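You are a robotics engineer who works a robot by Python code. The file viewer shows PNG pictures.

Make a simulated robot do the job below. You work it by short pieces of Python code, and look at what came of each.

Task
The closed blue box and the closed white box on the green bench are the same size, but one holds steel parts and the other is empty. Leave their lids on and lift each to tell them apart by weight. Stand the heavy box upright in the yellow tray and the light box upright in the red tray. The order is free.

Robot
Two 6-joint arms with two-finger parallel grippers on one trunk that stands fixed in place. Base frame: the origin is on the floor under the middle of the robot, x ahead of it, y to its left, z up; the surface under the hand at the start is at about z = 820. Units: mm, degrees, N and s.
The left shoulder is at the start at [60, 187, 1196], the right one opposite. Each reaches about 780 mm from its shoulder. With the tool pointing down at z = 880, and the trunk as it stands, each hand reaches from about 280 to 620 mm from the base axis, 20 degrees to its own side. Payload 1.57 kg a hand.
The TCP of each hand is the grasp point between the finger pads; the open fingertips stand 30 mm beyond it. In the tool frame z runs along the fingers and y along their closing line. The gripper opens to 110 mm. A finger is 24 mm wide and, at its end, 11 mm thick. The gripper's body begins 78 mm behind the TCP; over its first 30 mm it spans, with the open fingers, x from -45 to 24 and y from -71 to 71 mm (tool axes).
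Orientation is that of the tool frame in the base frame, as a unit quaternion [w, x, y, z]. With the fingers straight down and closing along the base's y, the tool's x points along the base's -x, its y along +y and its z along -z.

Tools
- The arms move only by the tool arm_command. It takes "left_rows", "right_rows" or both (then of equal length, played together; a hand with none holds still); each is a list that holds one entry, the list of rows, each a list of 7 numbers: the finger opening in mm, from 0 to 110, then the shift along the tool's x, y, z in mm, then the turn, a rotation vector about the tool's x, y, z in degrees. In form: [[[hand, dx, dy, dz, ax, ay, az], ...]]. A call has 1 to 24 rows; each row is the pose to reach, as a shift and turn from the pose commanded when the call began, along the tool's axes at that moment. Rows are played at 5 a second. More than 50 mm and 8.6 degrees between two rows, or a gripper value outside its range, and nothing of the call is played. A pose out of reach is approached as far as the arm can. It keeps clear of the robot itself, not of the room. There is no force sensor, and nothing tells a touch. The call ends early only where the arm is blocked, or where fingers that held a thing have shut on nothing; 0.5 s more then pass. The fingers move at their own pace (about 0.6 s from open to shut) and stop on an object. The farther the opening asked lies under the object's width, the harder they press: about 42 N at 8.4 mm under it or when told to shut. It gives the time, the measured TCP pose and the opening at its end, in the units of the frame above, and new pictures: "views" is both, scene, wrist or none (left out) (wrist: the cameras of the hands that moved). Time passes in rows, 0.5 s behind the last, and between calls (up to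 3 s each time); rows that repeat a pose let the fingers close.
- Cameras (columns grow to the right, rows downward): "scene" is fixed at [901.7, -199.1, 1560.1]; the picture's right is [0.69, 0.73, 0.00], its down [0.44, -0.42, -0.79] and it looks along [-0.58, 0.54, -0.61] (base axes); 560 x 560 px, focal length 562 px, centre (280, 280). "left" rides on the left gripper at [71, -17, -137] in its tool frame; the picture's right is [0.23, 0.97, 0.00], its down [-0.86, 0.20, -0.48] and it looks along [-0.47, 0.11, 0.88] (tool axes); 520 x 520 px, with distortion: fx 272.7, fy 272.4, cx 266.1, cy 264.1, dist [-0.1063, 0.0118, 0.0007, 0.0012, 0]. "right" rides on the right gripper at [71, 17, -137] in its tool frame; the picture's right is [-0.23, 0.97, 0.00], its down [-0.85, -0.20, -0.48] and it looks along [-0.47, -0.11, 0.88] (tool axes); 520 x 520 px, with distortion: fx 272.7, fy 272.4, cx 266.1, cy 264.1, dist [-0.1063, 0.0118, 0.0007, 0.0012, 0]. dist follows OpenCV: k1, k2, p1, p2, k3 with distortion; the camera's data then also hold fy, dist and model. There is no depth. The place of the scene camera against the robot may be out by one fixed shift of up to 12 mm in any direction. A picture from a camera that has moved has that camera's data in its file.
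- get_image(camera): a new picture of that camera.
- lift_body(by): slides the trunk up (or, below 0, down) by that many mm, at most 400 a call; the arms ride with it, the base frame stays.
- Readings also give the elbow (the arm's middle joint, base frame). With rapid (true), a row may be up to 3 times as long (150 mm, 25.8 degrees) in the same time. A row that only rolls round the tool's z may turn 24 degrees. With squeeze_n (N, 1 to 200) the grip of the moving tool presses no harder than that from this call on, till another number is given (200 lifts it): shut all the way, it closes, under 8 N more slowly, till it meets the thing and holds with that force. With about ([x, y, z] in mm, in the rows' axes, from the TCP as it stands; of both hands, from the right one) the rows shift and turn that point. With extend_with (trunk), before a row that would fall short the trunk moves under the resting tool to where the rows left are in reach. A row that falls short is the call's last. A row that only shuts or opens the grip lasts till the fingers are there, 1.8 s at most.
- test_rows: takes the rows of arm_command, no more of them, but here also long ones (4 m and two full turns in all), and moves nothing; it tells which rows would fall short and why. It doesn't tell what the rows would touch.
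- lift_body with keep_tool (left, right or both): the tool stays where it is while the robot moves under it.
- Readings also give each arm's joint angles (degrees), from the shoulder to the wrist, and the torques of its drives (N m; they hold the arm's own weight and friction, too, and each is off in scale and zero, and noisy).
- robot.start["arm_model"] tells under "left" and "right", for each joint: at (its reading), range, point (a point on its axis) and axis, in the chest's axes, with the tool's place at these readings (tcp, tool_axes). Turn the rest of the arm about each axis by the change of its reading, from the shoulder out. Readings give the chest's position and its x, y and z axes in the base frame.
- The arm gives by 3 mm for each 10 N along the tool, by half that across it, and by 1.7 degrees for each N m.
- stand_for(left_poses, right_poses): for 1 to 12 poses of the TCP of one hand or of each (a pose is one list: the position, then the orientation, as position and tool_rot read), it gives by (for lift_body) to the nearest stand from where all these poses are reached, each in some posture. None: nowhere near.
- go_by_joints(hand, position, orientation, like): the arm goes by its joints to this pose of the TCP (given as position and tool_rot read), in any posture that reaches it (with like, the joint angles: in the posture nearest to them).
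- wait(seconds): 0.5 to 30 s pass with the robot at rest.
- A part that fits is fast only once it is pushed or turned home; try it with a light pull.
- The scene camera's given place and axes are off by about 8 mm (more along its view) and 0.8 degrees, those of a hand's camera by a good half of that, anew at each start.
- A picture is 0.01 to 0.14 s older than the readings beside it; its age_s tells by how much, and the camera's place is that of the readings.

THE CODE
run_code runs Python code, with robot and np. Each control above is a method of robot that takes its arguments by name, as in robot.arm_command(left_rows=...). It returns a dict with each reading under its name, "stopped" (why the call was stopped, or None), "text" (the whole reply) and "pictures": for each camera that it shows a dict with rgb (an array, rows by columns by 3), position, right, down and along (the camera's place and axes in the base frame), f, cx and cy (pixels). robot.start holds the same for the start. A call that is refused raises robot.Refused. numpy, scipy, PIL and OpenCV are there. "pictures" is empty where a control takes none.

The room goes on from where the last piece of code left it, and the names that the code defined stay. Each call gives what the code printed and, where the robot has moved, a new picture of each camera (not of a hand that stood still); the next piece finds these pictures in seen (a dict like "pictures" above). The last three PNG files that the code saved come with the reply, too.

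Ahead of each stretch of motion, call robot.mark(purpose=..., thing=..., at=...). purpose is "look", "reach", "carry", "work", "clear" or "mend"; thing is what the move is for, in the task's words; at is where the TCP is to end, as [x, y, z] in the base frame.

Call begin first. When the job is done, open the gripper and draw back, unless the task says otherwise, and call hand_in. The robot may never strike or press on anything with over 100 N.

Request:
begin()

```text
The code runs in /workdir/runs/start0.
t: 0.0
left_position: [315.4, 421.6, 1058.5]
left_tool_rot: [0.0, 0.001, 1.0, 0.001]
left_gripper_width: 109.7
left_joint angles: [42.4, 21.7, 0.0, 111.3, -0.1, 47.0, -42.4]
left_joint torques: [-0.85, -13.72, -0.27, -3.91, -0.06, 0.11, 0.05]
left_elbow: [163.3, 280.9, 1449.1]
right_position: [407.8, 24.5, 1074.8]
right_tool_rot: [0.0, 0.0, 1.0, -0.001]
right_gripper_width: 109.9
right_joint angles: [-31.3, 30.6, 0.0, 91.7, 0.0, 57.7, 31.3]
right_joint torques: [-0.11, -10.65, 0.31, -4.04, 0.06, 0.06, -0.05]
right_elbow: [209.5, -96.5, 1427.1]
trunk travel left (down, up): [-724.0, 266.0]
chest position: [1.1, 0.4, 1195.7]
chest axes: [[1.0, -0.0002, -0.001], [0.0002, 1.0, -0.0013], [0.001, 0.0013, 1.0]]
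at 0 s; pictures: scene, right, left
```

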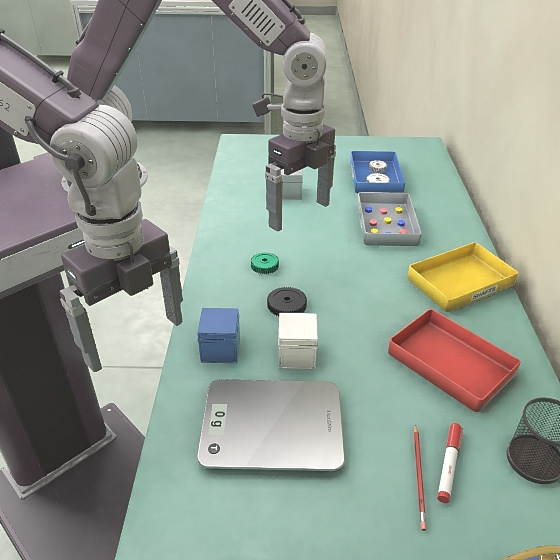

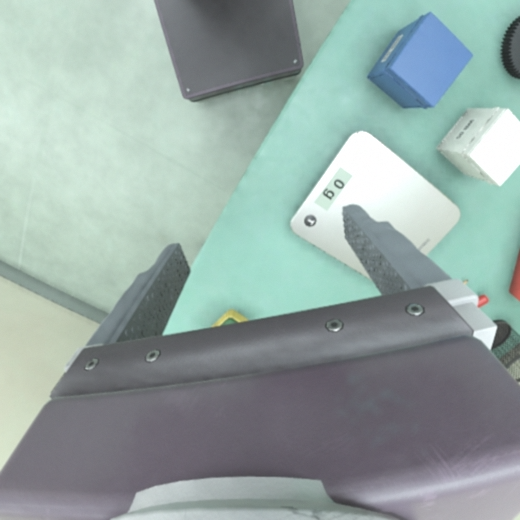

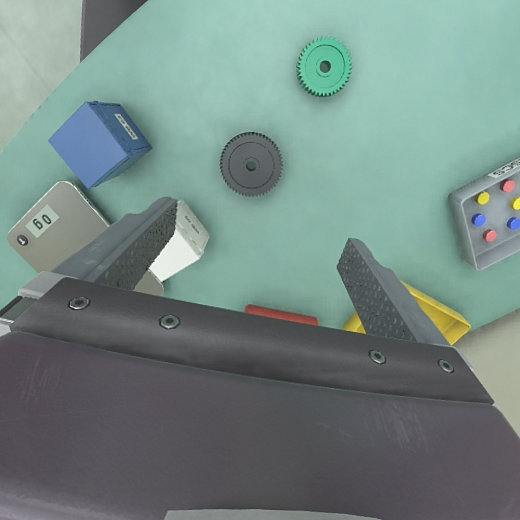

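```python
import json
from PIL import Image
s=robot.start
print(s.keys())
print(s['arm_model'])
for k,p in s['pictures'].items():
    print(k,{a:b for a,b in p.items() if a!='rgb'})
    Image.fromarray(p['rgb']).save(f'{k}0.png')
im=Image.fromarray(s['pictures']['scene']['rgb'])
im.crop((170,230,370,400)).resize((1200,1020),Image.BICUBIC).save('a.png')
im.crop((370,220,550,430)).resize((1080,1260),Image.BICUBIC).save('b.png')
Image.fromarray(s['pictures']['right']['rgb']).crop((340,0,520,200)).resize((1080,1200),Image.BICUBIC).save('c.png')
```

```text
dict_keys(['stopped', 'text', 't', 'left_position', 'left_tool_rot', 'left_gripper_width', 'left_joint angles', 'left_joint torques', 'left_elbow', 'right_position', 'right_tool_rot', 'right_gripper_width', 'right_joint angles', 'right_joint torques', 'right_elbow', 'trunk travel left (down, up)', 'chest position', 'chest axes', 'pictures', 'arm_model'])
{'left': {'at': [42.44, 21.69, 0.0, 111.27, -0.09, 46.96, -42.37], 'range': [[-129.0, 129.0], [-18.0, 155.0], [0.0, 0.0], [2.0, 147.0], [-164.0, 164.0], [-55.0, 115.0], [-172.0, 172.0]], 'point': [[58.9, 186.0, -99.4], [58.9, 185.9, 0.6], [82.2, 207.1, 80.3], [159.4, 277.7, 254.0], [219.7, 332.8, 223.7], [312.1, 417.4, 107.5], [312.2, 417.6, 37.5]], 'axis': [[-0.001, -0.0013, 1.0], [-0.6748, 0.738, 0.0003], [0.0, 0.0, 0.0], [-0.6748, 0.738, 0.0003], [-0.5408, -0.4948, 0.6803], [-0.6741, 0.7387, 0.0014], [-0.0013, -0.0031, 1.0]], 'slides': [False, False, False, False, False, False, False], 'tcp': [312.4, 418.1, -135.5], 'tool_axes': [[-1.0, -0.0002, -0.0013], [-0.0002, 1.0, 0.0031], [0.0013, 0.0031, -1.0]]}, 'right': {'at': [-31.32, 30.59, 0.0, 91.7, 0.01, 57.71, 31.32], 'range': [[-129.0, 129.0], [-18.0, 155.0], [0.0, 0.0], [2.0, 147.0], [-164.0, 164.0], [-55.0, 115.0], [-172.0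, 172.0]], 'point': [[58.9, -188.7, -99.8], [58.9, -188.9, 0.2], [96.0, -166.3, 74.0], [207.4, -98.6, 229.4], [280.7, -54.0, 214.7], [404.2, 21.2, 123.7], [404.3, 21.3, 53.7]], 'axis': [[0.001, 0.0013, -1.0], [-0.5199, 0.8542, 0.0006], [0.0, 0.0, 0.0], [-0.5199, 0.8542, 0.0006], [0.7227, 0.4402, -0.5329], [-0.5198, 0.8543, 0.0007], [0.001, 0.0015, -1.0]], 'slides': [False, False, False, False, False, False, False], 'tcp': [404.4, 21.6, -119.3], 'tool_axes': [[-1.0, 0.0001, -0.001], [0.0001, 1.0, 0.0015], [0.001, 0.0015, -1.0]]}}
scene {'position': array([ 901.7, -199.1, 1560.1]), 'right': array([0.6852, 0.7284, 0.    ]), 'down': array([ 0.4448, -0.4184, -0.7919]), 'along': array([-0.5768,  0.5426, -0.6107]), 'f': 562.2, 'cx': 280.0, 'cy': 280.0, 'age_s': 0.081}
right {'position': array([ 334.1,   40.9, 1213.1]), 'right': array([ 2.271e-01,  9.739e-01, -5.000e-04]), 'down': array([ 0.8564, -0.1995,  0.4762]), 'along': array([ 0.4637, -0.1086, -0.8793]), 'f': 272.7, 'cx': 266.1, 'cy': 264.1, 'fy': 272.4, 'dist': array([-0.1063,  0.0118,  0.0007,  0.0012,  0.    ]), 'model': 'radial', 'age_s': 0.031}
left {'position': array([ 242.2,  404.9, 1194.6]), 'right': array([-2.283e-01,  9.737e-01, -1.000e-04]), 'down': array([0.8549, 0.2005, 0.4785]), 'along': array([ 0.4659,  0.1091, -0.8781]), 'f': 272.7, 'cx': 266.1, 'cy': 264.1, 'fy': 272.4, 'dist': array([-0.1063,  0.0118,  0.0007,  0.0012,  0.    ]), 'model': 'radial', 'age_s': 0.02}
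at 0 s; pictures: a.png, b.png, c.png
```

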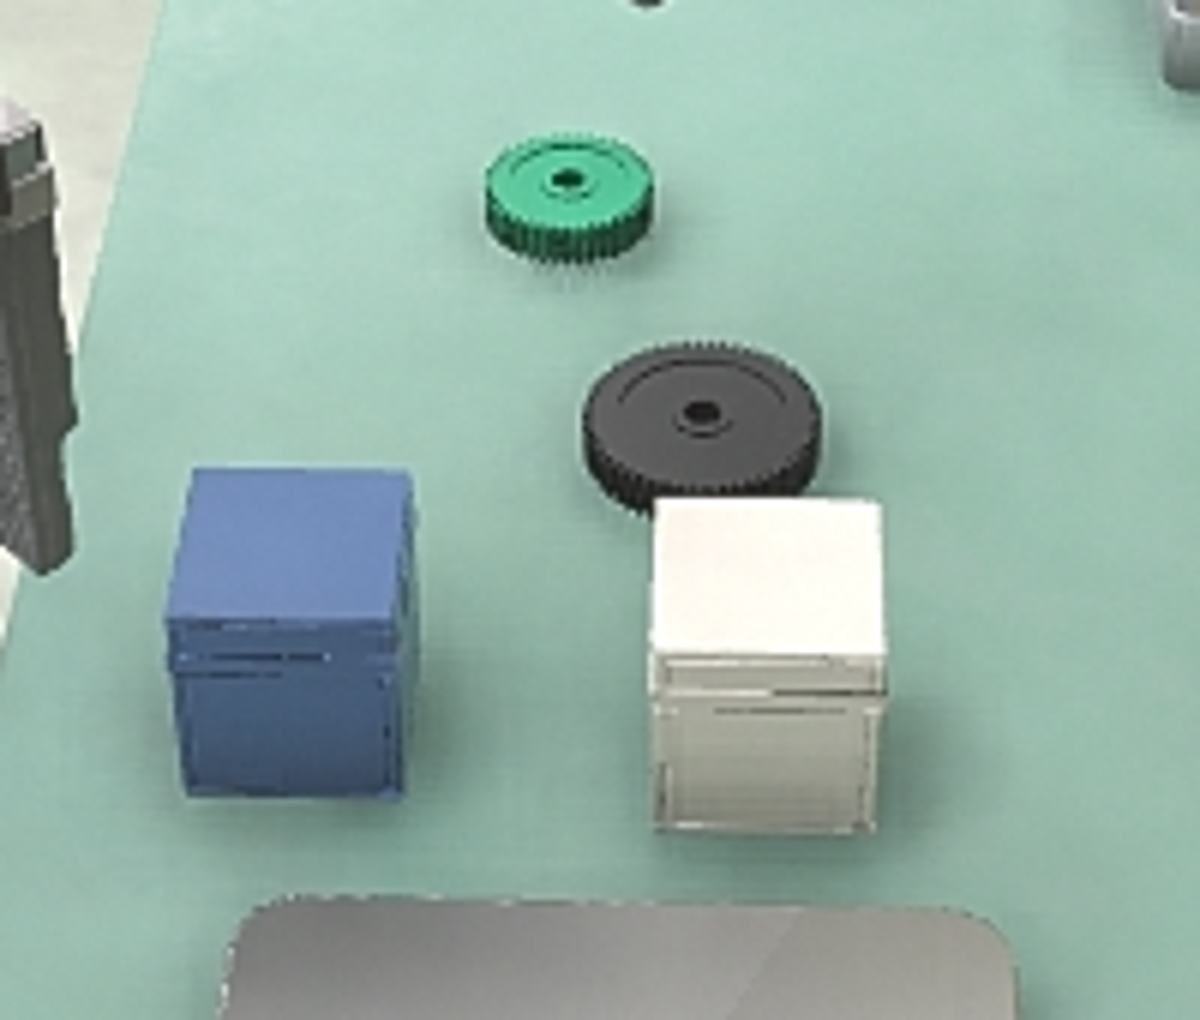

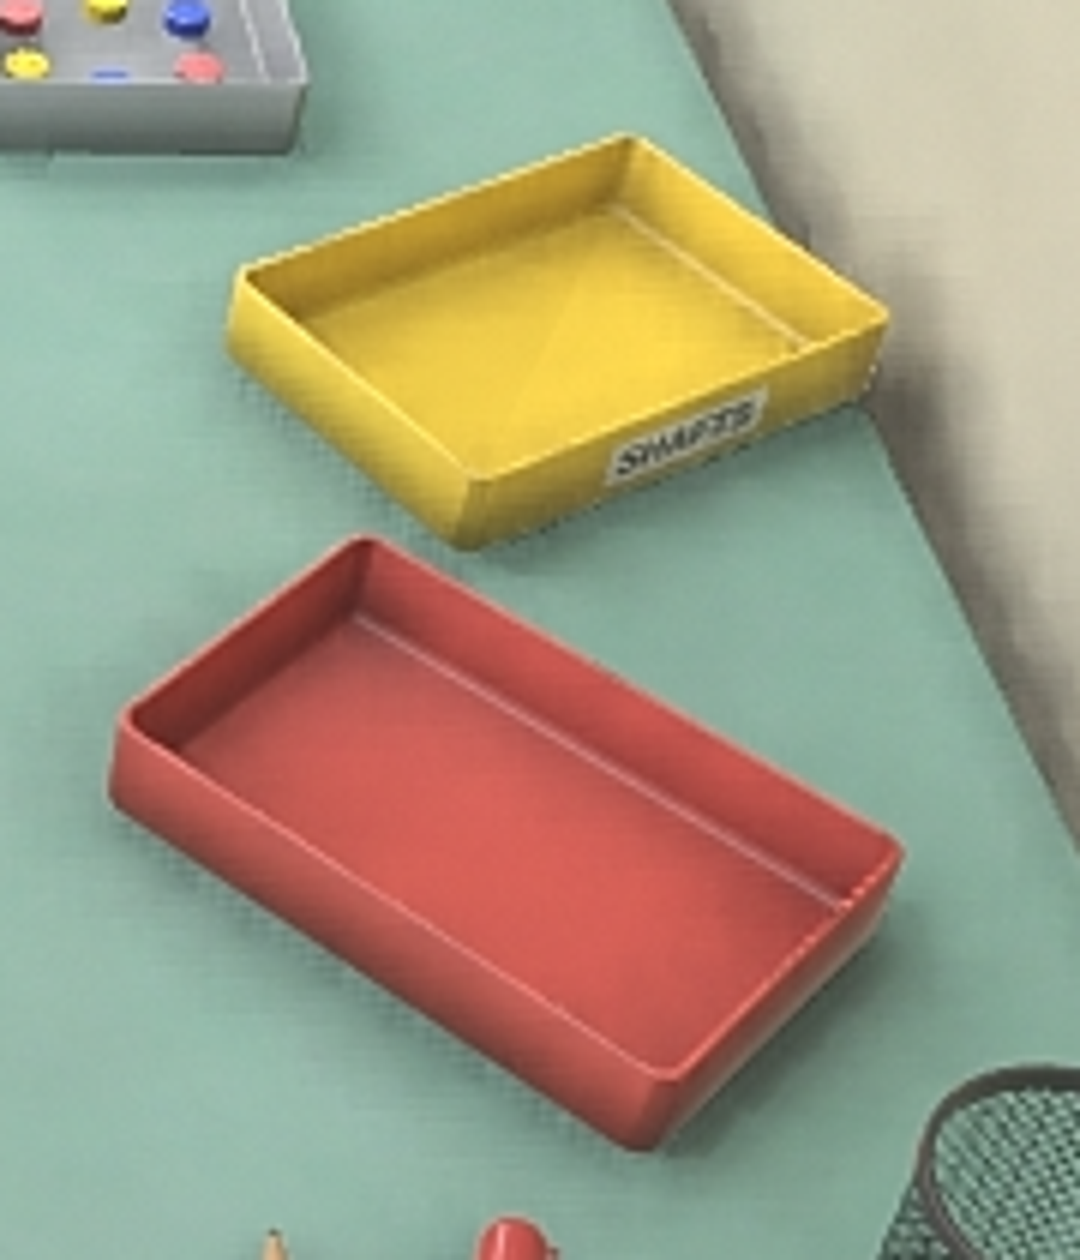

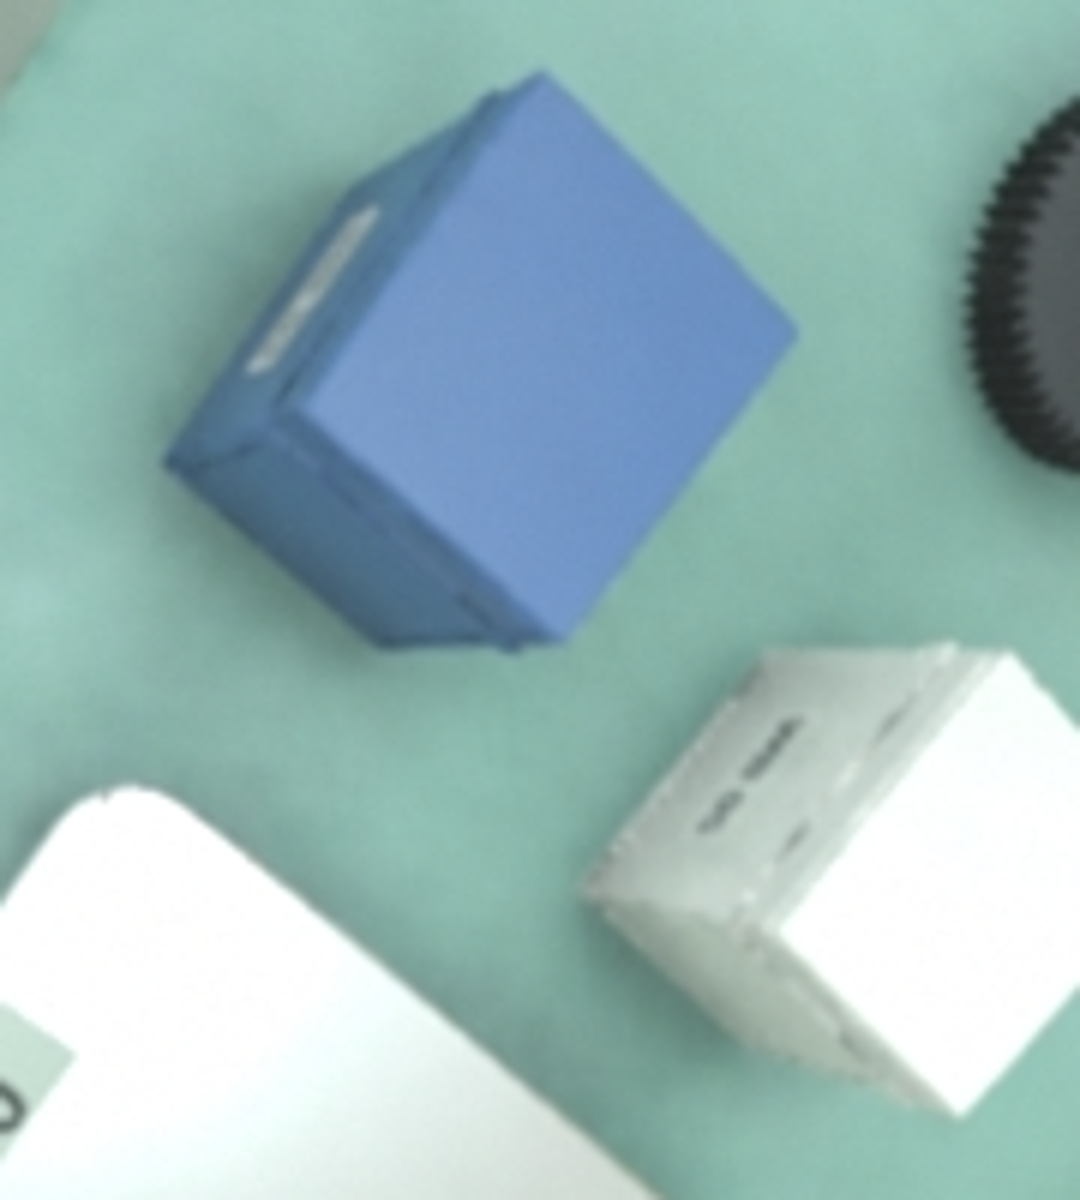

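```python
Image.fromarray(s['pictures']['left']['rgb']).crop((30,80,230,300)).resize((1200,1320),Image.BICUBIC).save('a.png')
Image.fromarray(s['pictures']['left']['rgb']).crop((220,240,500,380)).resize((1400,700),Image.BICUBIC).save('b.png')
im.resize((1400,1400),Image.BICUBIC).save('c.png')
```

```text
at 0 s; pictures: a.png, b.png, c.png
```

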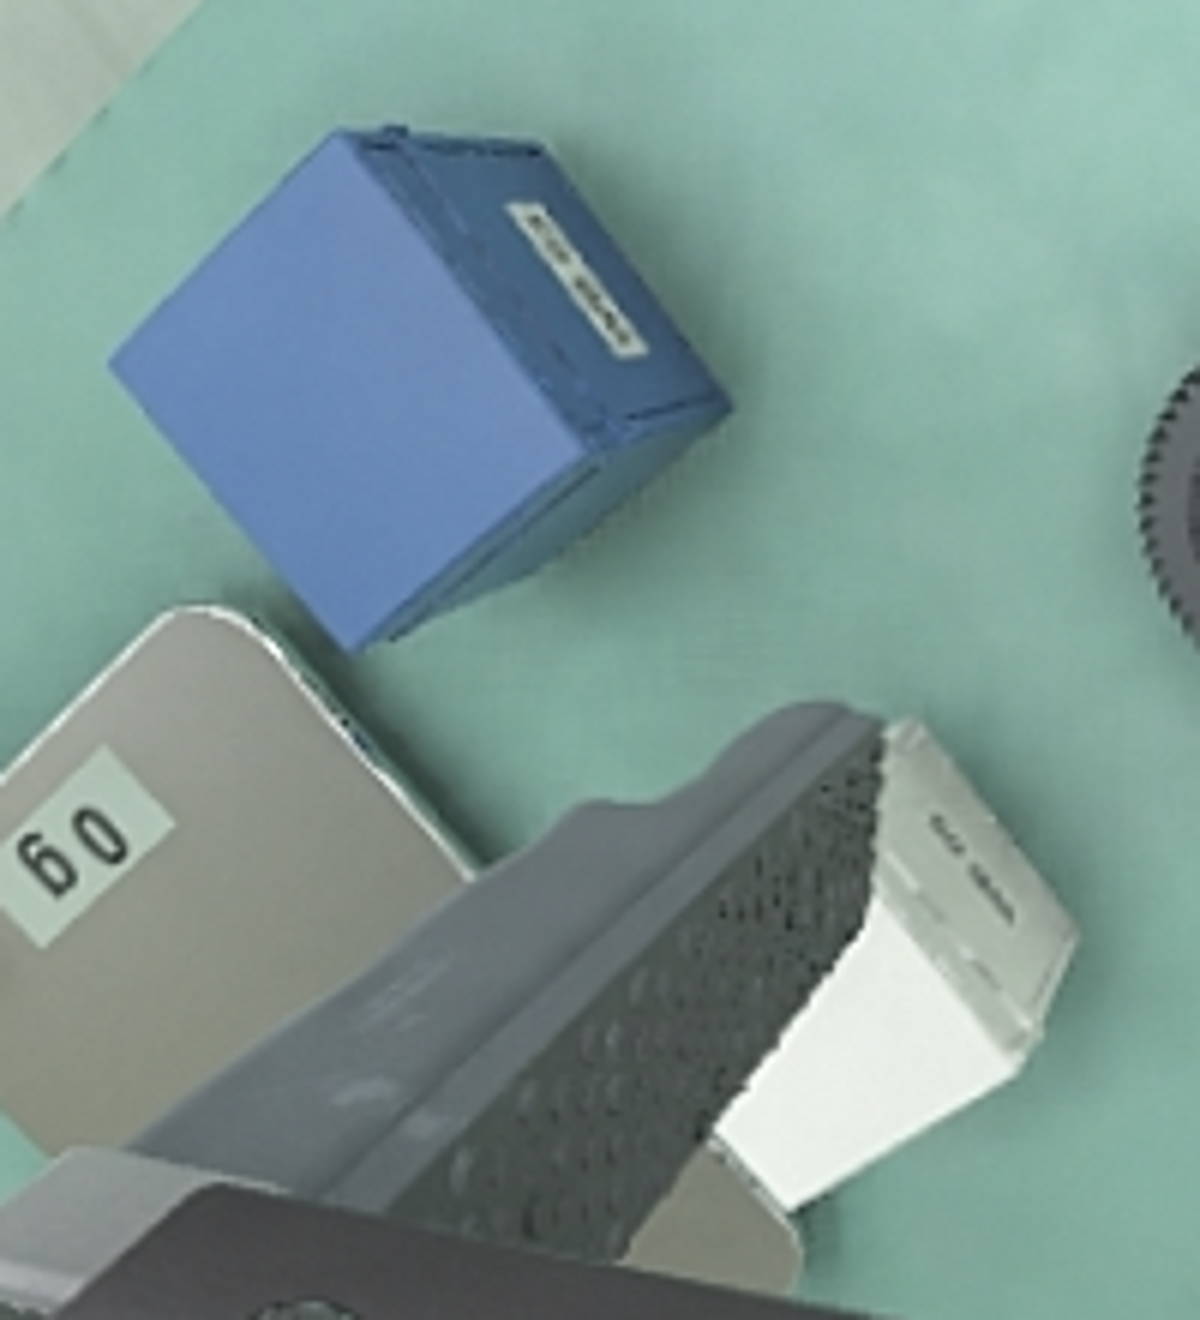

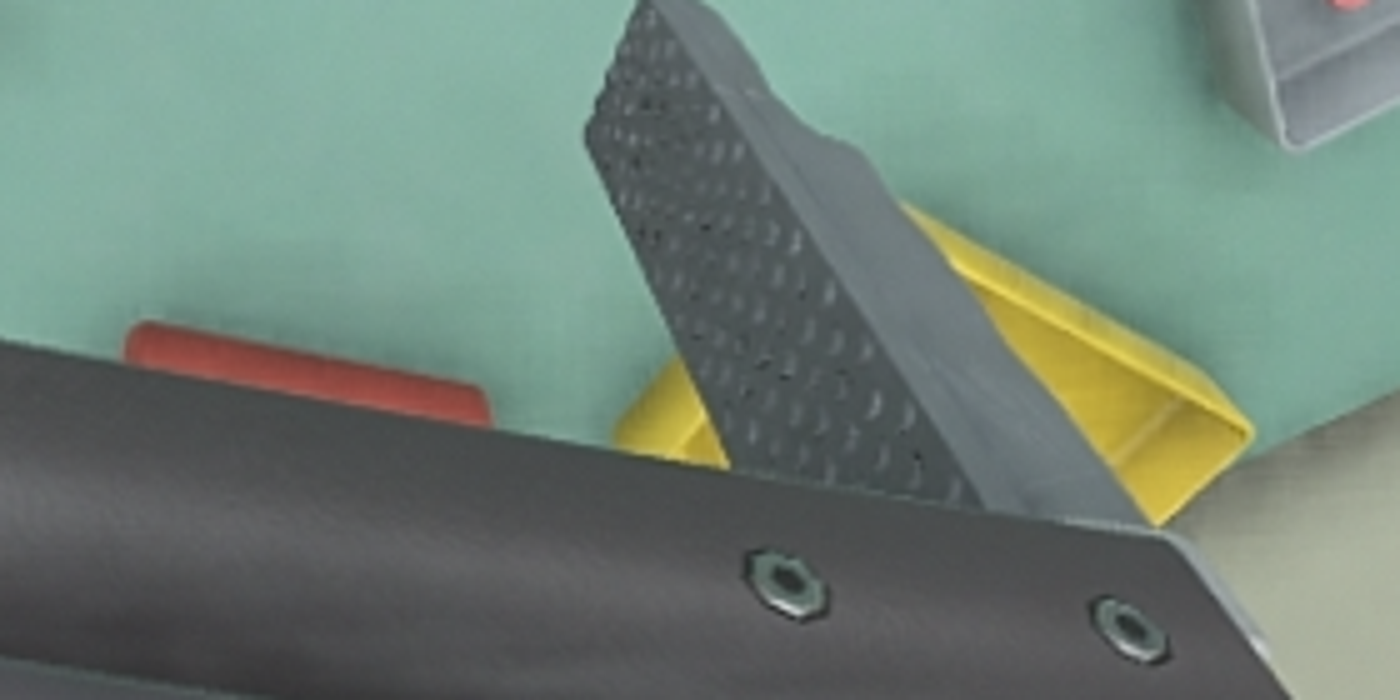

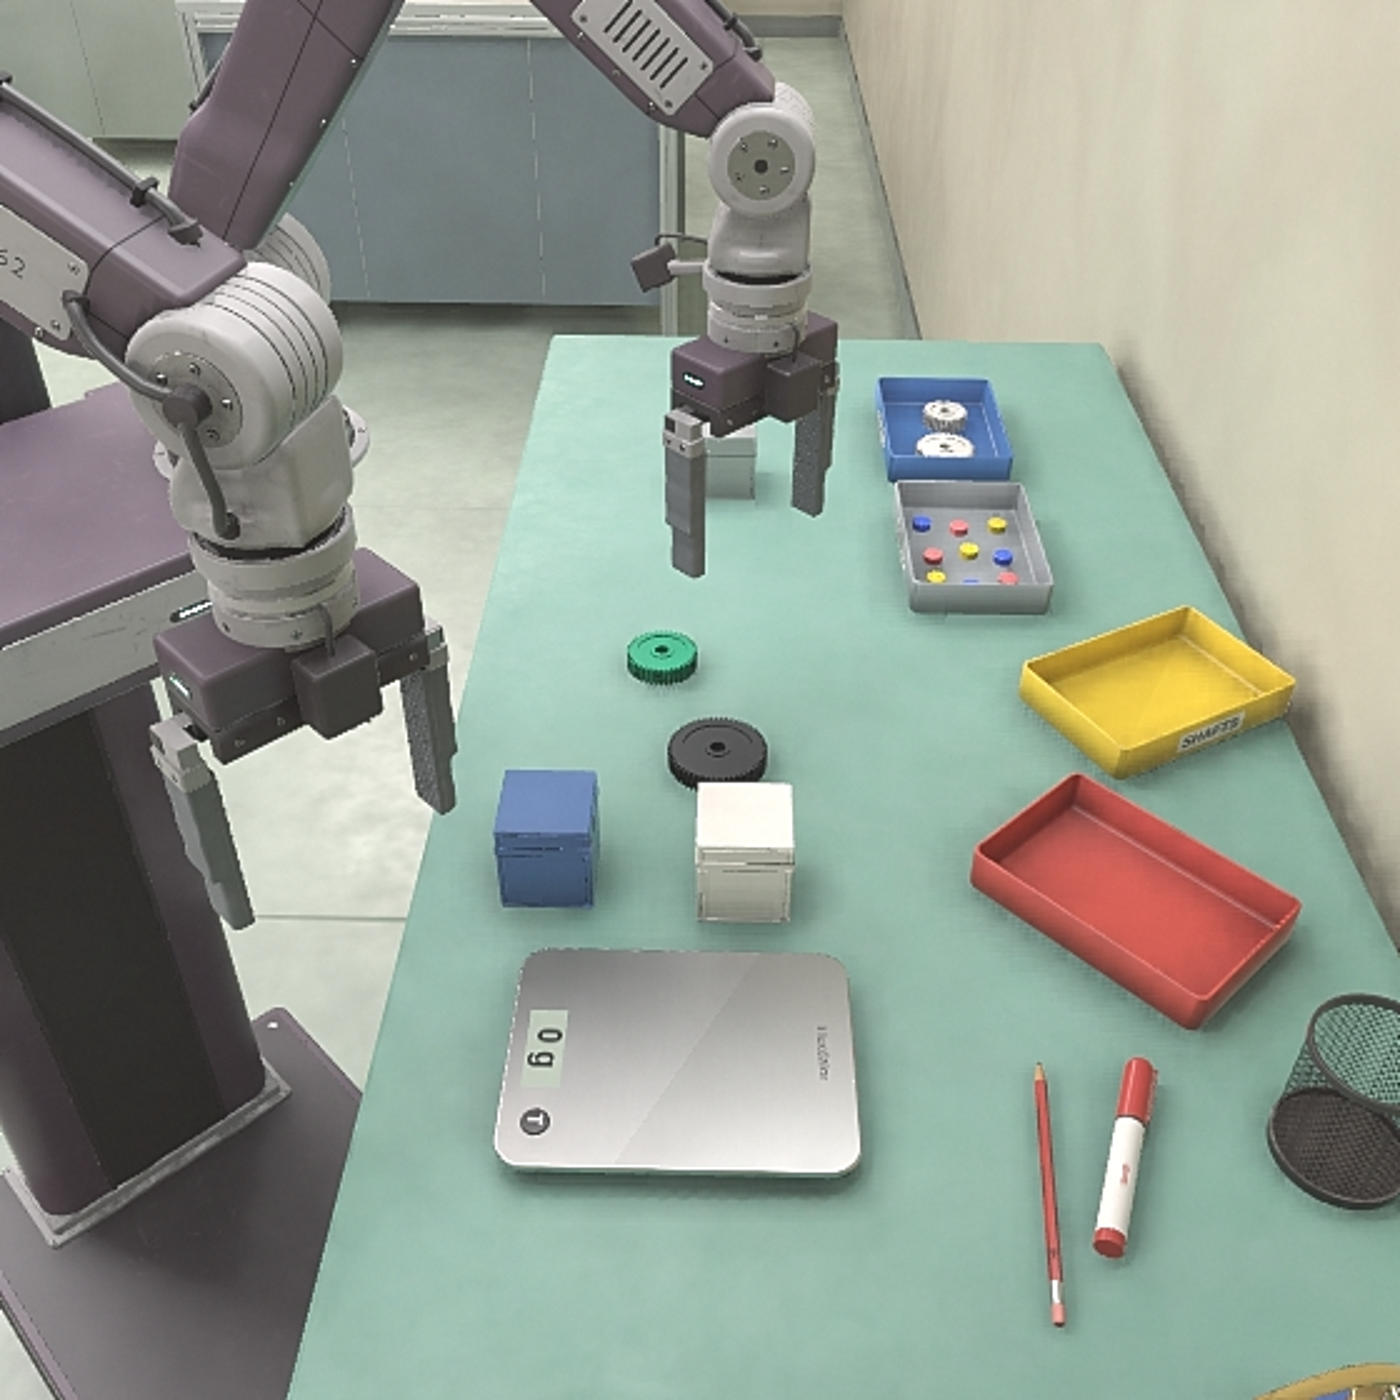

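```python
import cv2
from scipy.spatial.transform import Rotation as Rot
np.set_printoptions(precision=1,suppress=True)
def ray(p,uv):
    u,v=uv
    if 'dist' in p:
        K=np.array([[p['f'],0,p['cx']],[0,p['fy'],p['cy']],[0,0,1]])
        x,y=cv2.undistortPointsIter(np.array([[[u,v]]],float),K,np.array(p['dist']),None,None,(3,100,1e-9))[0,0]
    else:
        x,y=(u-p['cx'])/p['f'],(v-p['cy'])/p['f']
    d=x*p['right']+y*p['down']+p['along']
    return np.array(p['position'],float),d/np.linalg.norm(d)
def proj(p,X):
    X=np.atleast_2d(X)-p['position']
    c=np.stack([X@p['right'],X@p['down'],X@p['along']],1)
    K=np.array([[p['f'],0,p['cx']],[0,p.get('fy',p['f']),p['cy']],[0,0,1]])
    return cv2.projectPoints(c,np.zeros(3),np.zeros(3),K,np.array(p.get('dist',np.zeros(5)),float))[0][:,0]
def onz(p,uv,z):
    o,d=ray(p,uv); return o+d*(z-o[2])/d[2]
def tri(obs):
    A=np.zeros((3,3));b=np.zeros(3);R=[]
    for p,uv in obs:
        o,d=ray(p,uv);M=np.eye(3)-np.outer(d,d);A+=M;b+=M@o;R.append((M,o))
    X=np.linalg.solve(A,b)
    return X,np.array([np.linalg.norm(M@(X-o)) for M,o in R])
S,R_,L_=[s['pictures'][k] for k in('scene','right','left')]
sc=lambda x,y:(170+x/6-.5,230+y/6-.5)
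sb=lambda x,y:(370+x/6-.5,220+y/6-.5)
rc=lambda x,y:(340+x/6-.5,y/6-.5)
lc=lambda x,y:(30+x/6-.5,80+y/6-.5)
pts={
'b_farL':[(S,sc(193,468)),(R_,rc(543,69)),(L_,lc(339,130))],
'b_farR':[(S,sc(413,471)),(R_,rc(799,331)),(L_,lc(587,451))],
'b_nearR':[(S,sc(396,621)),(R_,rc(565,640)),(L_,lc(348,655))],
'b_nearL':[(S,sc(166,618)),(R_,rc(299,409)),(L_,lc(108,364))],
'b_botNL':[(S,sc(186,797)),(R_,rc(163,462))],
'b_botNR':[(S,sc(404,799)),(R_,rc(380,650))],
'b_botFL':[(L_,lc(543,143)),(R_,rc(352,188))],
'w_farL':[(S,sc(657,498)),(R_,rc(1010,652))],
'w_farR':[(S,sc(880,502)),(L_,lc(1015,1070))],
'w_nearR':[(S,sc(886,654)),(R_,rc(960,1118)),(L_,lc(790,1213))],
'w_nearL':[(S,sc(651,652)),(R_,rc(779,931))],
'w_botNL':[(S,sc(655,831)),(R_,rc(580,892))],
'gearG':[(S,sc(568,179)),(L_,(325,66))],
'gearK':[(S,sc(702,412)),(L_,(250.5,164.5))],
}
for k,o in pts.items():
    print(k,*tri(o), tri(o[1:])if len(o)==3 else '')
for z in (820,):
  for k,uv in dict(yb1=(228,350),yb2=(465,552),yb3=(868,395),rb1=(108,800),rb2=(640,1152)).items(): print(k,onz(S,sb(*uv),z))
for z in (850,855):
  for k,uv in dict(y1=(240,270),y2=(475,483),y3=(890,315),y4=(630,132),r1=(120,718),r2=(665,1082),r3=(907,850),r4=(365,533)).items(): print(k,onz(S,sb(*uv),z))
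```

```text
b_farL [258.7 221.1 905.4] [9.1 8.6 5. ] (array([261.4, 220.8, 894.3]), array([2.4, 2.4]))
b_farR [303.7 266.6 905.3] [8.7 9.2 4.8] (array([307.4, 266.5, 892.9]), array([1.9, 1.9]))
b_nearR [348.8 221.4 905.9] [7.3 7.8 4.7] (array([353.1, 220.3, 895. ]), array([1.2, 1.2]))
b_nearL [304.  175.8 905.5] [7.8 7.8 5.1] (array([307.3, 174.3, 894.6]), array([1.9, 1.9]))
b_botNL [311.  166.2 854.7] [1.8 1.8] 
b_botNR [353.1 210.4 851.8] [4.1 4.1] 
b_botFL [261.2 220.7 819.9] [2.4 2.4] 
w_farL [366.4 297.8 919.5] [6.1 6.1] 
w_farR [401.9 359.9 910.7] [1.2 1.2] 
w_nearR [452.  311.3 905.3] [7.7 9.4 4.8] (array([460.6, 312.2, 892. ]), array([0.1, 0.1]))
w_nearL [409.1 255.6 917.3] [5.1 5.1] 
w_botNL [409.9 256.  848.1] [4.7 4.7] 
gearG [172.  448.1 863.7] [5.1 5.1] 
gearK [291.9 395.8 858.5] [2.7 2.7] 
yb1 [386.4 664.9 820. ]
yb2 [508.1 631.9 820. ]
yb3 [557.9 808.9 820. ]
rb1 [499.  452.2 820. ]
rb2 [684.4 450.8 820. ]
y1 [381.7 671.4 850. ]
y2 [506.7 630.3 850. ]
y3 [554.3 815.8 850. ]
y4 [429.3 851.4 850. ]
r1 [496.  456.2 850. ]
r2 [685.  450.4 850. ]
r3 [687.  578.6 850. ]
r4 [496.6 582.7 850. ]
y1 [385.4 665.3 855. ]
y2 [509.4 624.5 855. ]
y3 [556.7 808.6 855. ]
y4 [432.6 844.  855. ]
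r1 [498.8 451.5 855. ]
r2 [686.6 445.8 855. ]
r3 [688.5 573.1 855. ]
r4 [499.5 577.2 855. ]
at 0 s; pictures: none, as the robot has not moved
```

```python
from PIL import ImageDraw
def Rq(q): return Rot.from_quat([q[1],q[2],q[3],q[0]]).as_matrix()
def tips(r,h):
    R=Rq(r[h+'_tool_rot']);p=np.array(r[h+'_position']);w=r[h+'_gripper_width']/2
    return np.array([p+R@np.array([x,sg*(w+y),30]) for sg in(-1,1) for x,y in((-12,0),(12,0),(12,11),(-12,11))])
def show(p,box,k,name,P=(),lines=()):
    im=Image.fromarray(p['rgb']).crop(box).resize(((box[2]-box[0])*k,(box[3]-box[1])*k),Image.BICUBIC)
    d=ImageDraw.Draw(im)
    f=lambda X:(proj(p,np.array(X,float))+.5-box[:2])*k
    if len(P):
        for u,v in f(P): d.ellipse((u-3,v-3,u+3,v+3),outline='red',width=2)
    for L in lines: d.line([tuple(a) for a in f(L)],fill='red',width=1)
    im.save(name)
show(S,(50,240,200,390),8,'a.png',tips(s,'right'))
show(S,(240,130,360,250),10,'b.png',tips(s,'left'))
show(L_,(100,150,420,330),4,'c.png',tips(s,'left'))
```

```text
at 0 s; pictures: a.png, b.png, c.png
```

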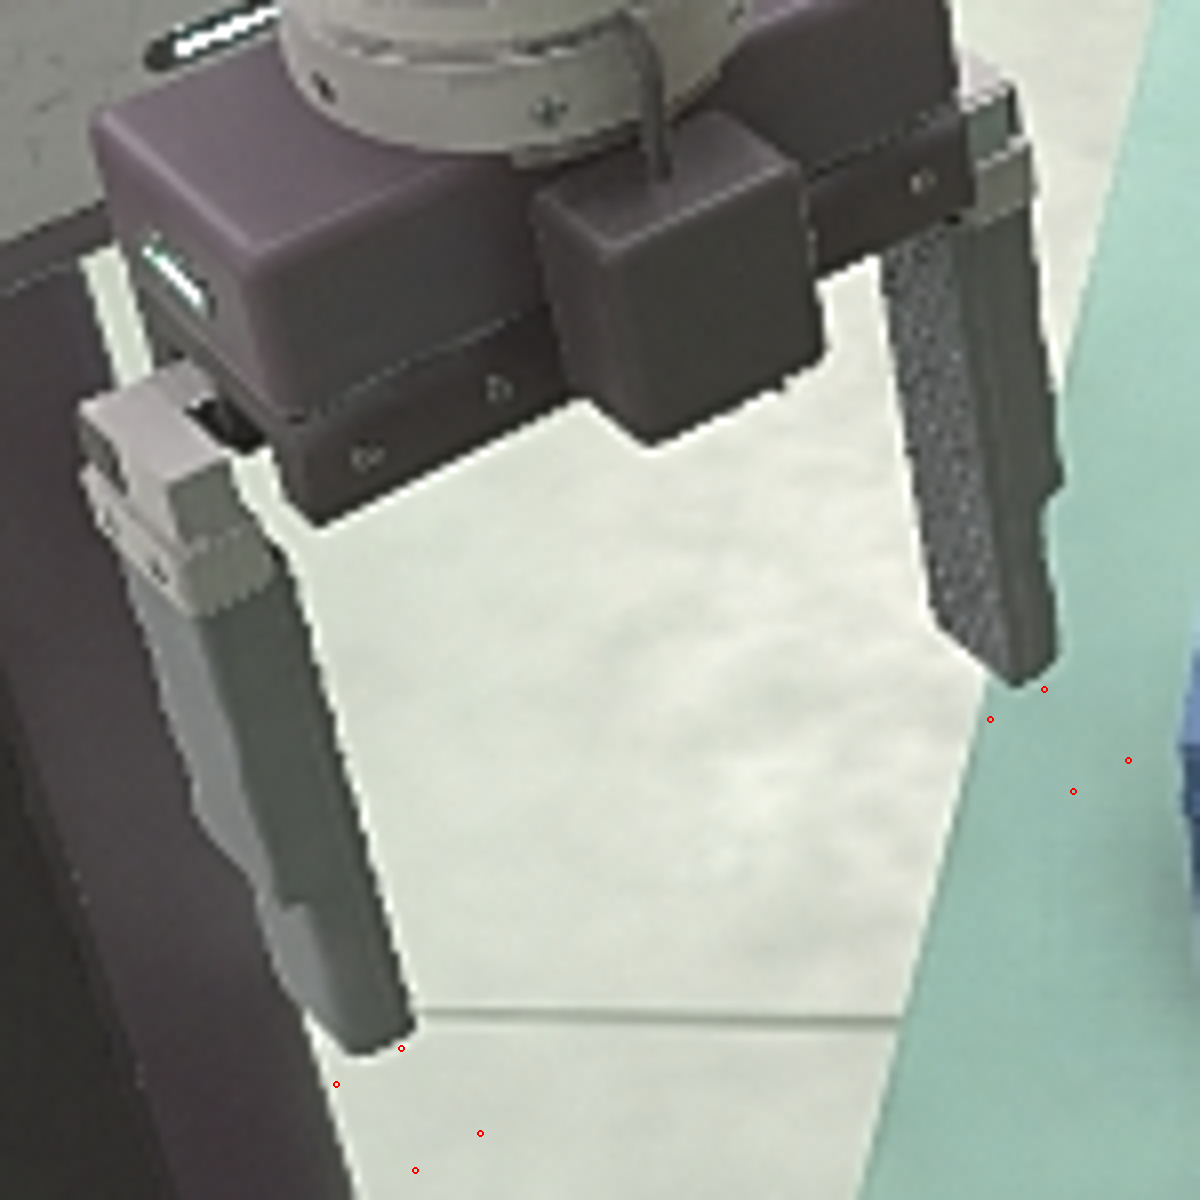

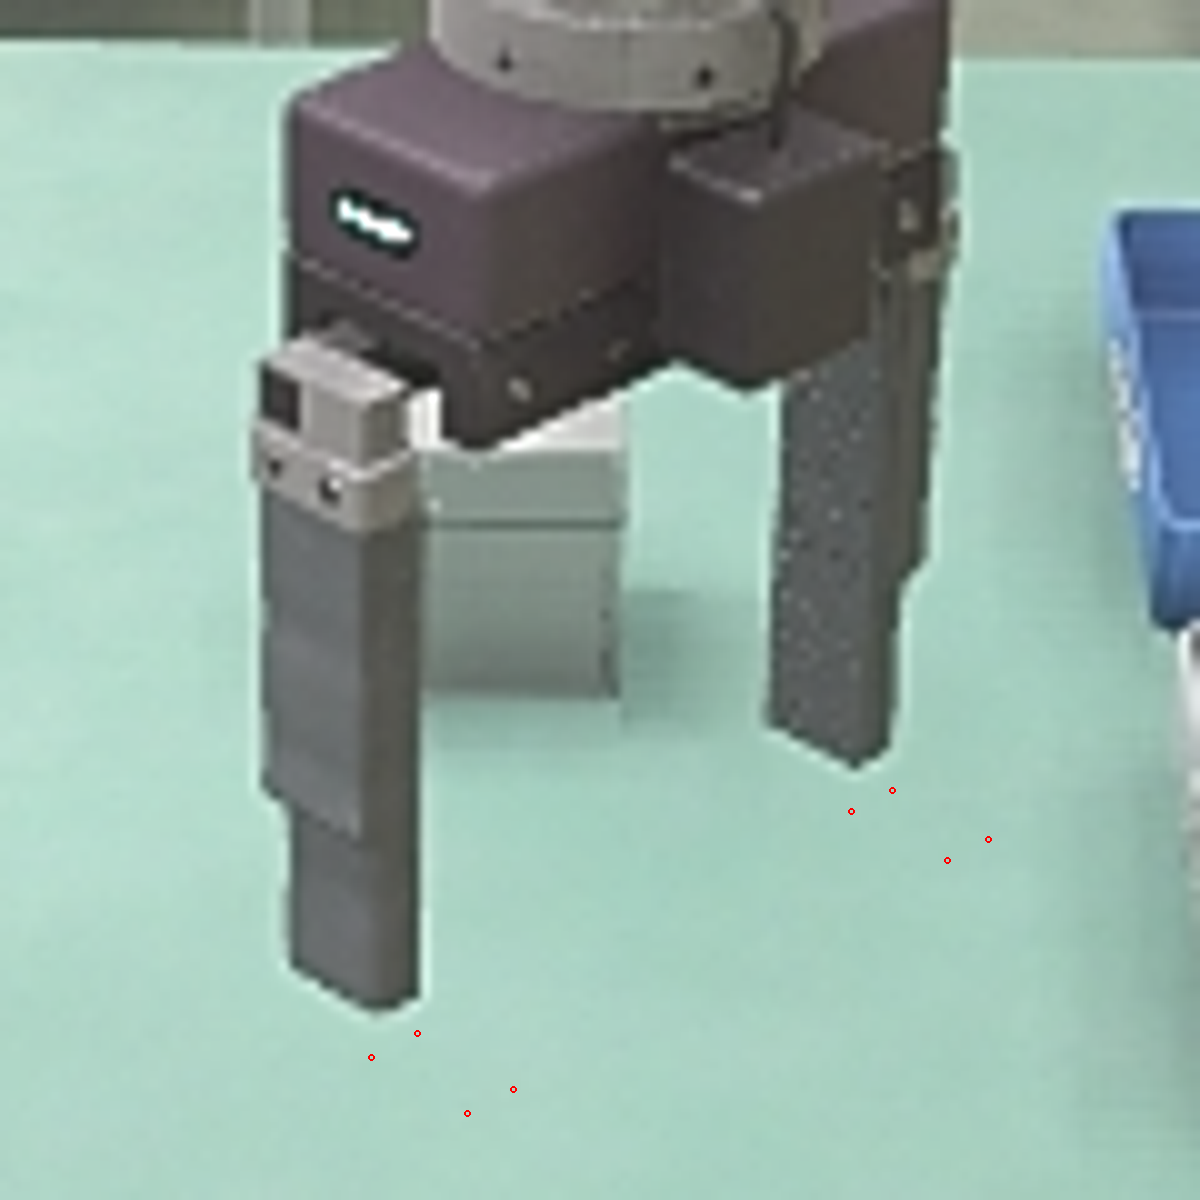

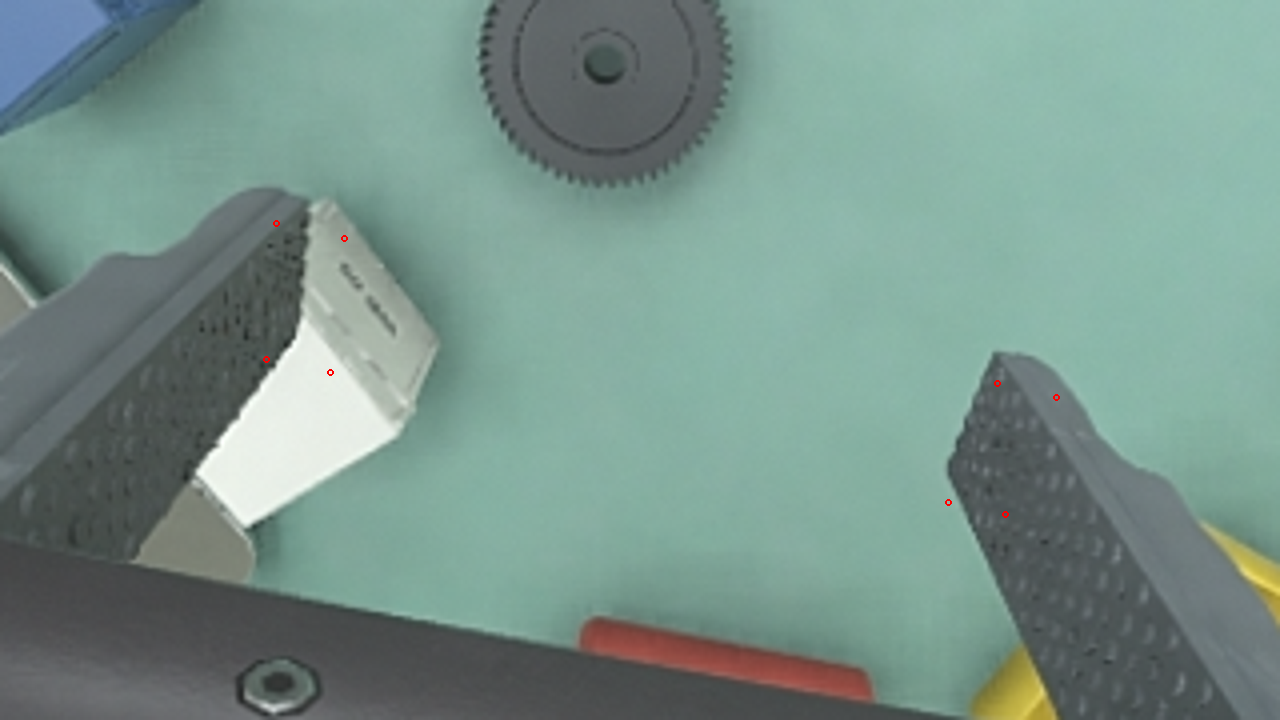

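```python
show(R_,(100,160,440,340),4,'c.png',tips(s,'right'))
print(tips(s,'right'));print(proj(R_,tips(s,'right')))
```

```text
[[ 419.8  -30.5 1044.9]
 [ 395.8  -30.5 1044.9]
 [ 395.8  -41.5 1044.9]
 [ 419.8  -41.5 1044.9]
 [ 419.8   79.4 1044.7]
 [ 395.8   79.4 1044.7]
 [ 395.8   90.4 1044.7]
 [ 419.8   90.4 1044.7]]
[[196.9 274.6]
 [185.  245.1]
 [170.3 248.5]
 [182.8 277.5]
 [350.  242.9]
 [346.6 209.5]
 [363.5 206. ]
 [365.9 239.6]]
at 0 s; pictures: c.png
```

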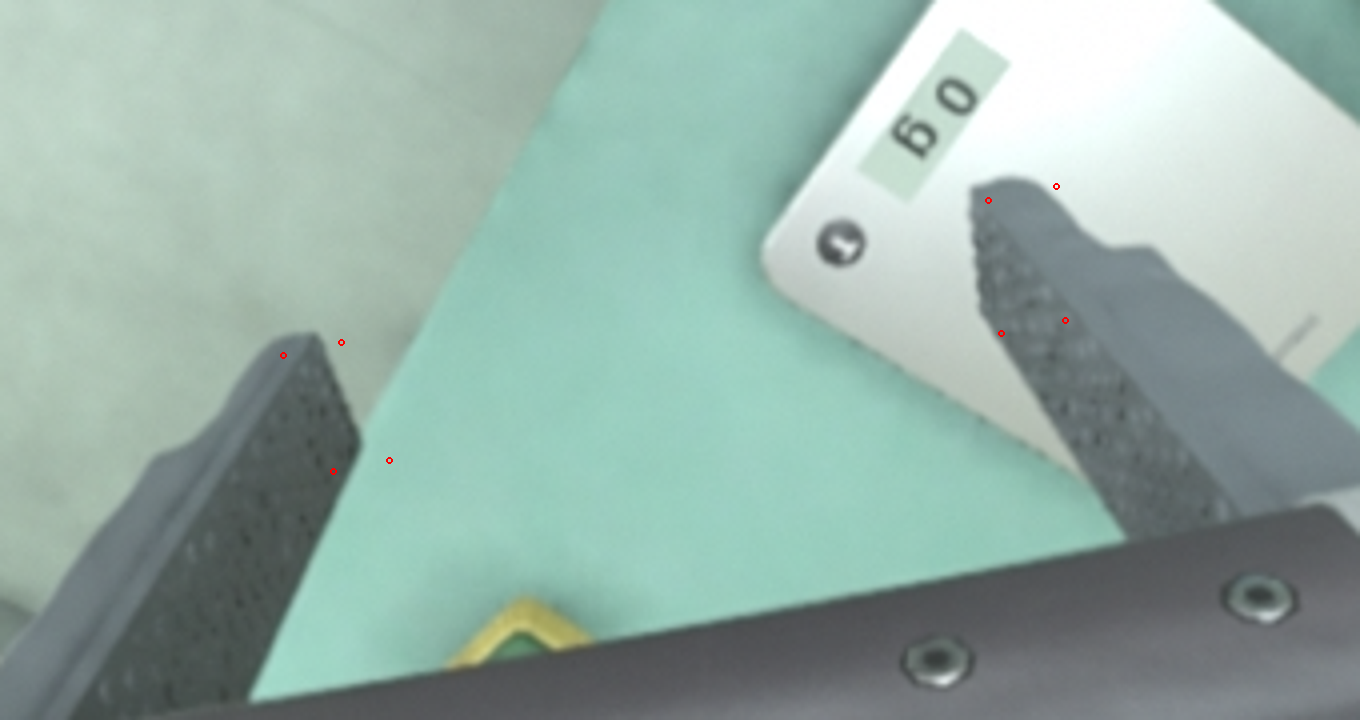

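```python
from scipy.optimize import least_squares
cr=lambda x0,y0,k:(lambda x,y:(x0+x/k-.5,y0+y/k-.5))
def corr(p,c):
    q=dict(p);R=Rot.from_rotvec(np.radians(c[3:6])).as_matrix()
    q['position']=p['position']+c[:3]
    for a in('right','down','along'): q[a]=R@p[a]
    return q
def tips2(r,h,hw,zz):
    R=Rq(r[h+'_tool_rot']);p=np.array(r[h+'_position']);w=55
    return np.array([p+R@np.array([x,sg*(w+y),zz]) for sg in(-1,1) for x,y in((-hw,0),(hw,0),(hw,10),(-hw,10))])
f1,f2,f3,f4=cr(50,240,8),cr(240,130,10),cr(100,150,4),cr(100,160,4)
tipobs=[(0,'right',0,f1(418,1032)),(0,'right',3,f1(360,1062)),(0,'right',4,f1(1015,692)),(0,'right',5,f1(935,625)),
(0,'left',0,f2(422,998)),(0,'left',3,f2(378,1018)),(0,'left',2,f2(288,968)),(0,'left',4,f2(857,772)),(0,'left',5,f2(767,723)),
(2,'left',1,f3(311,199)),(2,'left',0,f3(299,330)),(2,'left',5,f3(996,351)),(2,'left',4,f3(947,470)),
(1,'right',1,f4(317,331)),(1,'right',0,f4(363,442)),(1,'right',5,f4(969,187)),(1,'right',4,f4(982,312))]
cams=[S,R_,L_]
ci=lambda p:[i for i,c in enumerate(cams) if c is p][0]
pts['b_botFR']=[(L_,lc(735,407))]
pts['w_botFR']=[(L_,lc(1080,937))]
pts['w_botFL']=[(L_,lc(912,717)),(R_,rc(767,650))]
pts['w_botNR']=[(S,sc(876,833))]
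f5=cr(0,0,2.5)
free={'gearG':pts['gearG'],'gearK':pts['gearK'],
 'T':[(S,f5(535,1121)),(R_,f4(841,243)),(L_,(22.5,240))],
 'd1':[(S,f5(528,1010)),(R_,f4(962,29)),(L_,lc(106,744))],
 'd2':[(S,f5(568,1011)),(R_,f4(1011,63)),(L_,lc(177,825))],
 'd3':[(S,f5(561,1088)),(R_,f4(907,203)),(L_,lc(43,951))],
 'y4':[(S,sb(630,132)),(L_,cr(220,240,5)(1254,433))]}
def boxpt(b,a,c,z):
    t=np.radians(b[2]);u=np.array([np.cos(t),np.sin(t)]);v=np.array([-u[1],u[0]])
    return np.r_[b[:2]+a*u+c*v,z]
sg={'farL':(-1,1,1),'farR':(1,1,1),'nearR':(1,-1,1),'nearL':(-1,-1,1),'botNL':(-1,-1,0),'botNR':(1,-1,0),'botFL':(-1,1,0),'botFR':(1,1,0)}
def res(x):
    C=[corr(c,x[6*i:6*i+6]) for i,c in enumerate(cams)]
    B={'b':x[18:21],'w':x[21:24]};a,c,ov,zt,z0,hw,zz=x[24:31]
    r=[x[0:3]/10,x[3:6]/.6,x[6:9]/3,x[9:12]/.35,x[12:15]/3,x[15:18]/.35,[(hw-11.5)/.7,(zz-30)/1,(z0-820)/5]]
    for i,h,j,uv in tipobs: r.append((proj(C[i],tips2(s,h,hw,zz)[j])[0]-uv)/.8)
    for k,o in pts.items():
        if k[1]!='_':continue
        e=sg[k[2:]];o_=0 if e[2] else ov
        X=boxpt(B[k[0]],e[0]*(a/2-o_),e[1]*(c/2-o_),zt if e[2] else z0)
        for p,uv in o: r.append((proj(C[ci(p)],X)[0]-uv)/.5)
    for n,(k,o) in enumerate(free.items()):
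        for p,uv in o: r.append((proj(C[ci(p)],x[31+3*n:34+3*n])[0]-uv)/.7)
    return np.concatenate(r)
x0=np.r_[np.zeros(18),307,220,45,412,312,45,64,64,1.5,894,820,11.5,30,np.concatenate([tri(o)[0] for o in free.values()])]
sol=least_squares(res,x0);x=sol.x
np.set_printoptions(precision=2)
sd=np.sqrt(np.diag(np.linalg.inv(sol.jac.T@sol.jac)))
print(x[:18].reshape(3,6),x[18:31],sd[18:31],x[31:].reshape(-1,3),np.sqrt(np.mean(sol.fun**2)),np.abs(sol.fun).max(),sep='\n')
cal=x[:18].reshape(3,6).copy()
Sc=corr(S,cal[0]);z0=x[28]
for k,uv in dict(yb1=(228,350),yb2=(465,552),yb3=(868,395),rb1=(108,800),rb2=(640,1152)).items(): print(k,onz(Sc,sb(*uv),z0))
for z in (z0+30,z0+35):
  for k,uv in dict(y1=(240,270),y2=(475,483),y3=(890,315),y4=(630,132),r1=(120,718),r2=(665,1082),r3=(907,850),r4=(365,533)).items(): print(k,onz(Sc,sb(*uv),z))
```

```text
[[11.91 -5.79 -1.26 -0.17 -0.52 -0.61]
 [ 3.33  1.56  0.8   0.45 -0.06  0.16]
 [ 7.26  4.08 -3.15  0.1   0.01  0.02]]
[311.98 226.47  45.02 417.95 317.99  45.08  65.1   65.01   0.21 893.8
 820.72  11.25  29.75]
[0.54 0.46 0.22 0.59 0.52 0.29 0.28 0.28 0.19 1.13 1.33 0.19 0.89]
[[177.9  459.52 837.97]
 [303.77 402.4  837.09]
 [480.02  77.42 838.97]
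 [412.35 128.31 838.96]
 [428.96 144.99 838.16]
 [471.28 103.38 838.27]
 [467.73 827.14 854.04]]
0.6096222860761292
2.420492566490059
yb1 [420.52 651.6  820.72]
yb2 [539.84 619.03 820.72]
yb3 [590.96 793.53 820.72]
rb1 [528.61 441.73 820.72]
rb2 [711.69 439.86 820.72]
y1 [416.02 657.64 850.72]
y2 [538.26 617.21 850.72]
y3 [587.37 799.87 850.72]
y4 [464.96 834.64 850.72]
r1 [525.63 445.48 850.72]
r2 [712.1  439.36 850.72]
r3 [715.46 566.04 850.72]
r4 [527.78 570.25 850.72]
y1 [419.53 651.55 855.72]
y2 [540.92 611.4  855.72]
y3 [589.68 792.77 855.72]
y4 [468.13 827.3  855.72]
r1 [528.37 440.89 855.72]
r2 [713.53 434.81 855.72]
r3 [716.86 560.6  855.72]
r4 [530.51 564.78 855.72]
at 0 s; pictures: none, as the robot has not moved
```

```python
M=s['arm_model']['left']
cp=np.array(s['chest position']);CA=np.array(s['chest axes']).T
def fk(q,dz=0,full=False):
    R=np.eye(3);t=np.zeros(3);P=[];A=[]
    for i in range(7):
        a=np.array(M['axis'][i]);p=np.array(M['point'][i])
        P.append(R@p+t);A.append(R@a)
        if i==2: continue
        Ri=Rot.from_rotvec(a/np.linalg.norm(a)*np.radians(q[i]-M['at'][i])).as_matrix()
        t=R@(p-Ri@p)+t;R=R@Ri
    o=cp+[0,0,dz]
    pos=CA@(R@np.array(M['tcp'])+t)+o;Rt=CA@R@np.array(M['tool_axes']).T
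    if full: return pos,Rt,np.array(P)@CA.T+o,np.array(A)@CA.T
    return pos,Rt
idx=[0,1,3,4,5,6];rg=np.array(M['range'])[idx]
def q7(v): q=np.zeros(7);q[idx]=v;return q
def ik(p,R,dz=0,q0=None):
    q0=np.array(M['at'] if q0 is None else q0)[idx]
    def f(v):
        a,b=fk(q7(v),dz);return np.r_[a-p,Rot.from_matrix(b@R.T).as_rotvec()*300]
    r=least_squares(f,np.clip(q0,rg[:,0]+.1,rg[:,1]-.1),bounds=(rg[:,0],rg[:,1]))
    return q7(r.x),np.linalg.norm(r.fun)
R0=np.diag([-1.,1,-1])
def ori(yaw,tilt): return Rot.from_euler('z',yaw,degrees=True).as_matrix()@Rot.from_euler('y',-tilt,degrees=True).as_matrix()@R0
def quat(R): q=Rot.from_matrix(R).as_quat();return [q[3],q[0],q[1],q[2]]
np.set_printoptions(precision=1)
print(ori(45,45)[:,2])
for tilt in (35,40,45):
  for n,p,yaw in (('blue',[312,226.5,862],45),('blue',[312,226.5,862],-45),('white',[418,318,862],45),('white',[418,318,862],-45),('yel',[499,703,865],55),('red',[602,502,865],25)):
    out=[]
    for dz in (0,-100):
        q,e=ik(np.array(p),ori(yaw,tilt),dz);out.append(f'{q[idx].round()} e={e:.0f}')
    r=robot.stand_for(left_poses=[list(map(float,p))+[float(a) for a in quat(ori(yaw,tilt))]])
    print(tilt,n,yaw,*out,r['text'][:150].replace('\n',' '))
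```

```text
[ 0.5  0.5 -0.7]
35 blue 45 [-21.  64. 147.  41. -54.  35.] e=6 [-22.  35. 147.  72. -35.  -3.] e=41 by: 200.0
35 blue -45 [  40.   55.  129.   86.   33. -172.] e=56 [  41.   32.  146.   86.   34. -172.] e=16 by: 0.0
35 white 45 [  7.  59. 129.  32. -41.   7.] e=0 [  7.  36. 136.  45. -30.  -9.] e=0 by: 0.0
35 white -45 [  42.   62.  108.   78.   36. -162.] e=0 [  42.   43.  114.   64.   40. -143.] e=0 by: 0.0
35 yel 55 [48. 97. 14. -7. 33. 11.] e=12 [48. 84. 21. -6. 41. 10.] e=0 by: None
35 red 25 [ 32.  79.  56.  21.  11. -26.] e=0 [ 32.  64.  65.  13.  17. -18.] e=0 by: -100.0
40 blue 45 [-28.  66. 146.  48. -55.  36.] e=11 [-28.  40. 147.  73. -42.   5.] e=43 by: 200.0
40 blue -45 [  45.   58.  126.   81.   38. -172.] e=61 [  45.   34.  144.   82.   39. -172.] e=24 by: 0.0
40 white 45 [  5.  62. 130.  33. -50.  10.] e=0 [  5.  39. 139.  42. -38.  -2.] e=0 by: 0.0
40 white -45 [  44.   64.  106.   79.   41. -165.] e=0 [  44.   46.  114.   68.   44. -150.] e=0 by: 0.0
40 yel 55 [  48.   93.   28.  164.  -20. -159.] e=6 [ 48.  75.  43. -11.  23.  16.] e=0 by: None
40 red 25 [ 32.  78.  63.  94.   4. -99.] e=0 [ 32.  62.  72.  35.   8. -40.] e=0 by: -100.0
45 blue 45 [-34.  68. 143.  57. -55.  36.] e=20 [-34.  46. 147.  74. -48.  12.] e=42 by: 100.0
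45 blue -45 [  48.   61.  123.   77.   43. -172.] e=66 [  49.   37.  142.   79.   44. -172.] e=32 by: 0.0
45 white 45 [  2.  64. 130.  36. -55.  11.] e=6 [  3.  42. 141.  41. -47.   3.] e=0 by: 0.0
45 white -45 [  47.   67.  104.   80.   46. -168.] e=0 [  47.   48.  113.   71.   48. -155.] e=0 by: 0.0
45 yel 55 [  48.   91.   36.  150.  -10. -145.] e=0 [ 48.  72.  53. -26.  11.  31.] e=0 by: -100.0
45 red 25 [ 32.  78.  68. -27. -11.  21.] e=0 [  32.   61.   78.  126.    6. -132.] e=0 by: -100.0
at 0 s; pictures: scene
```

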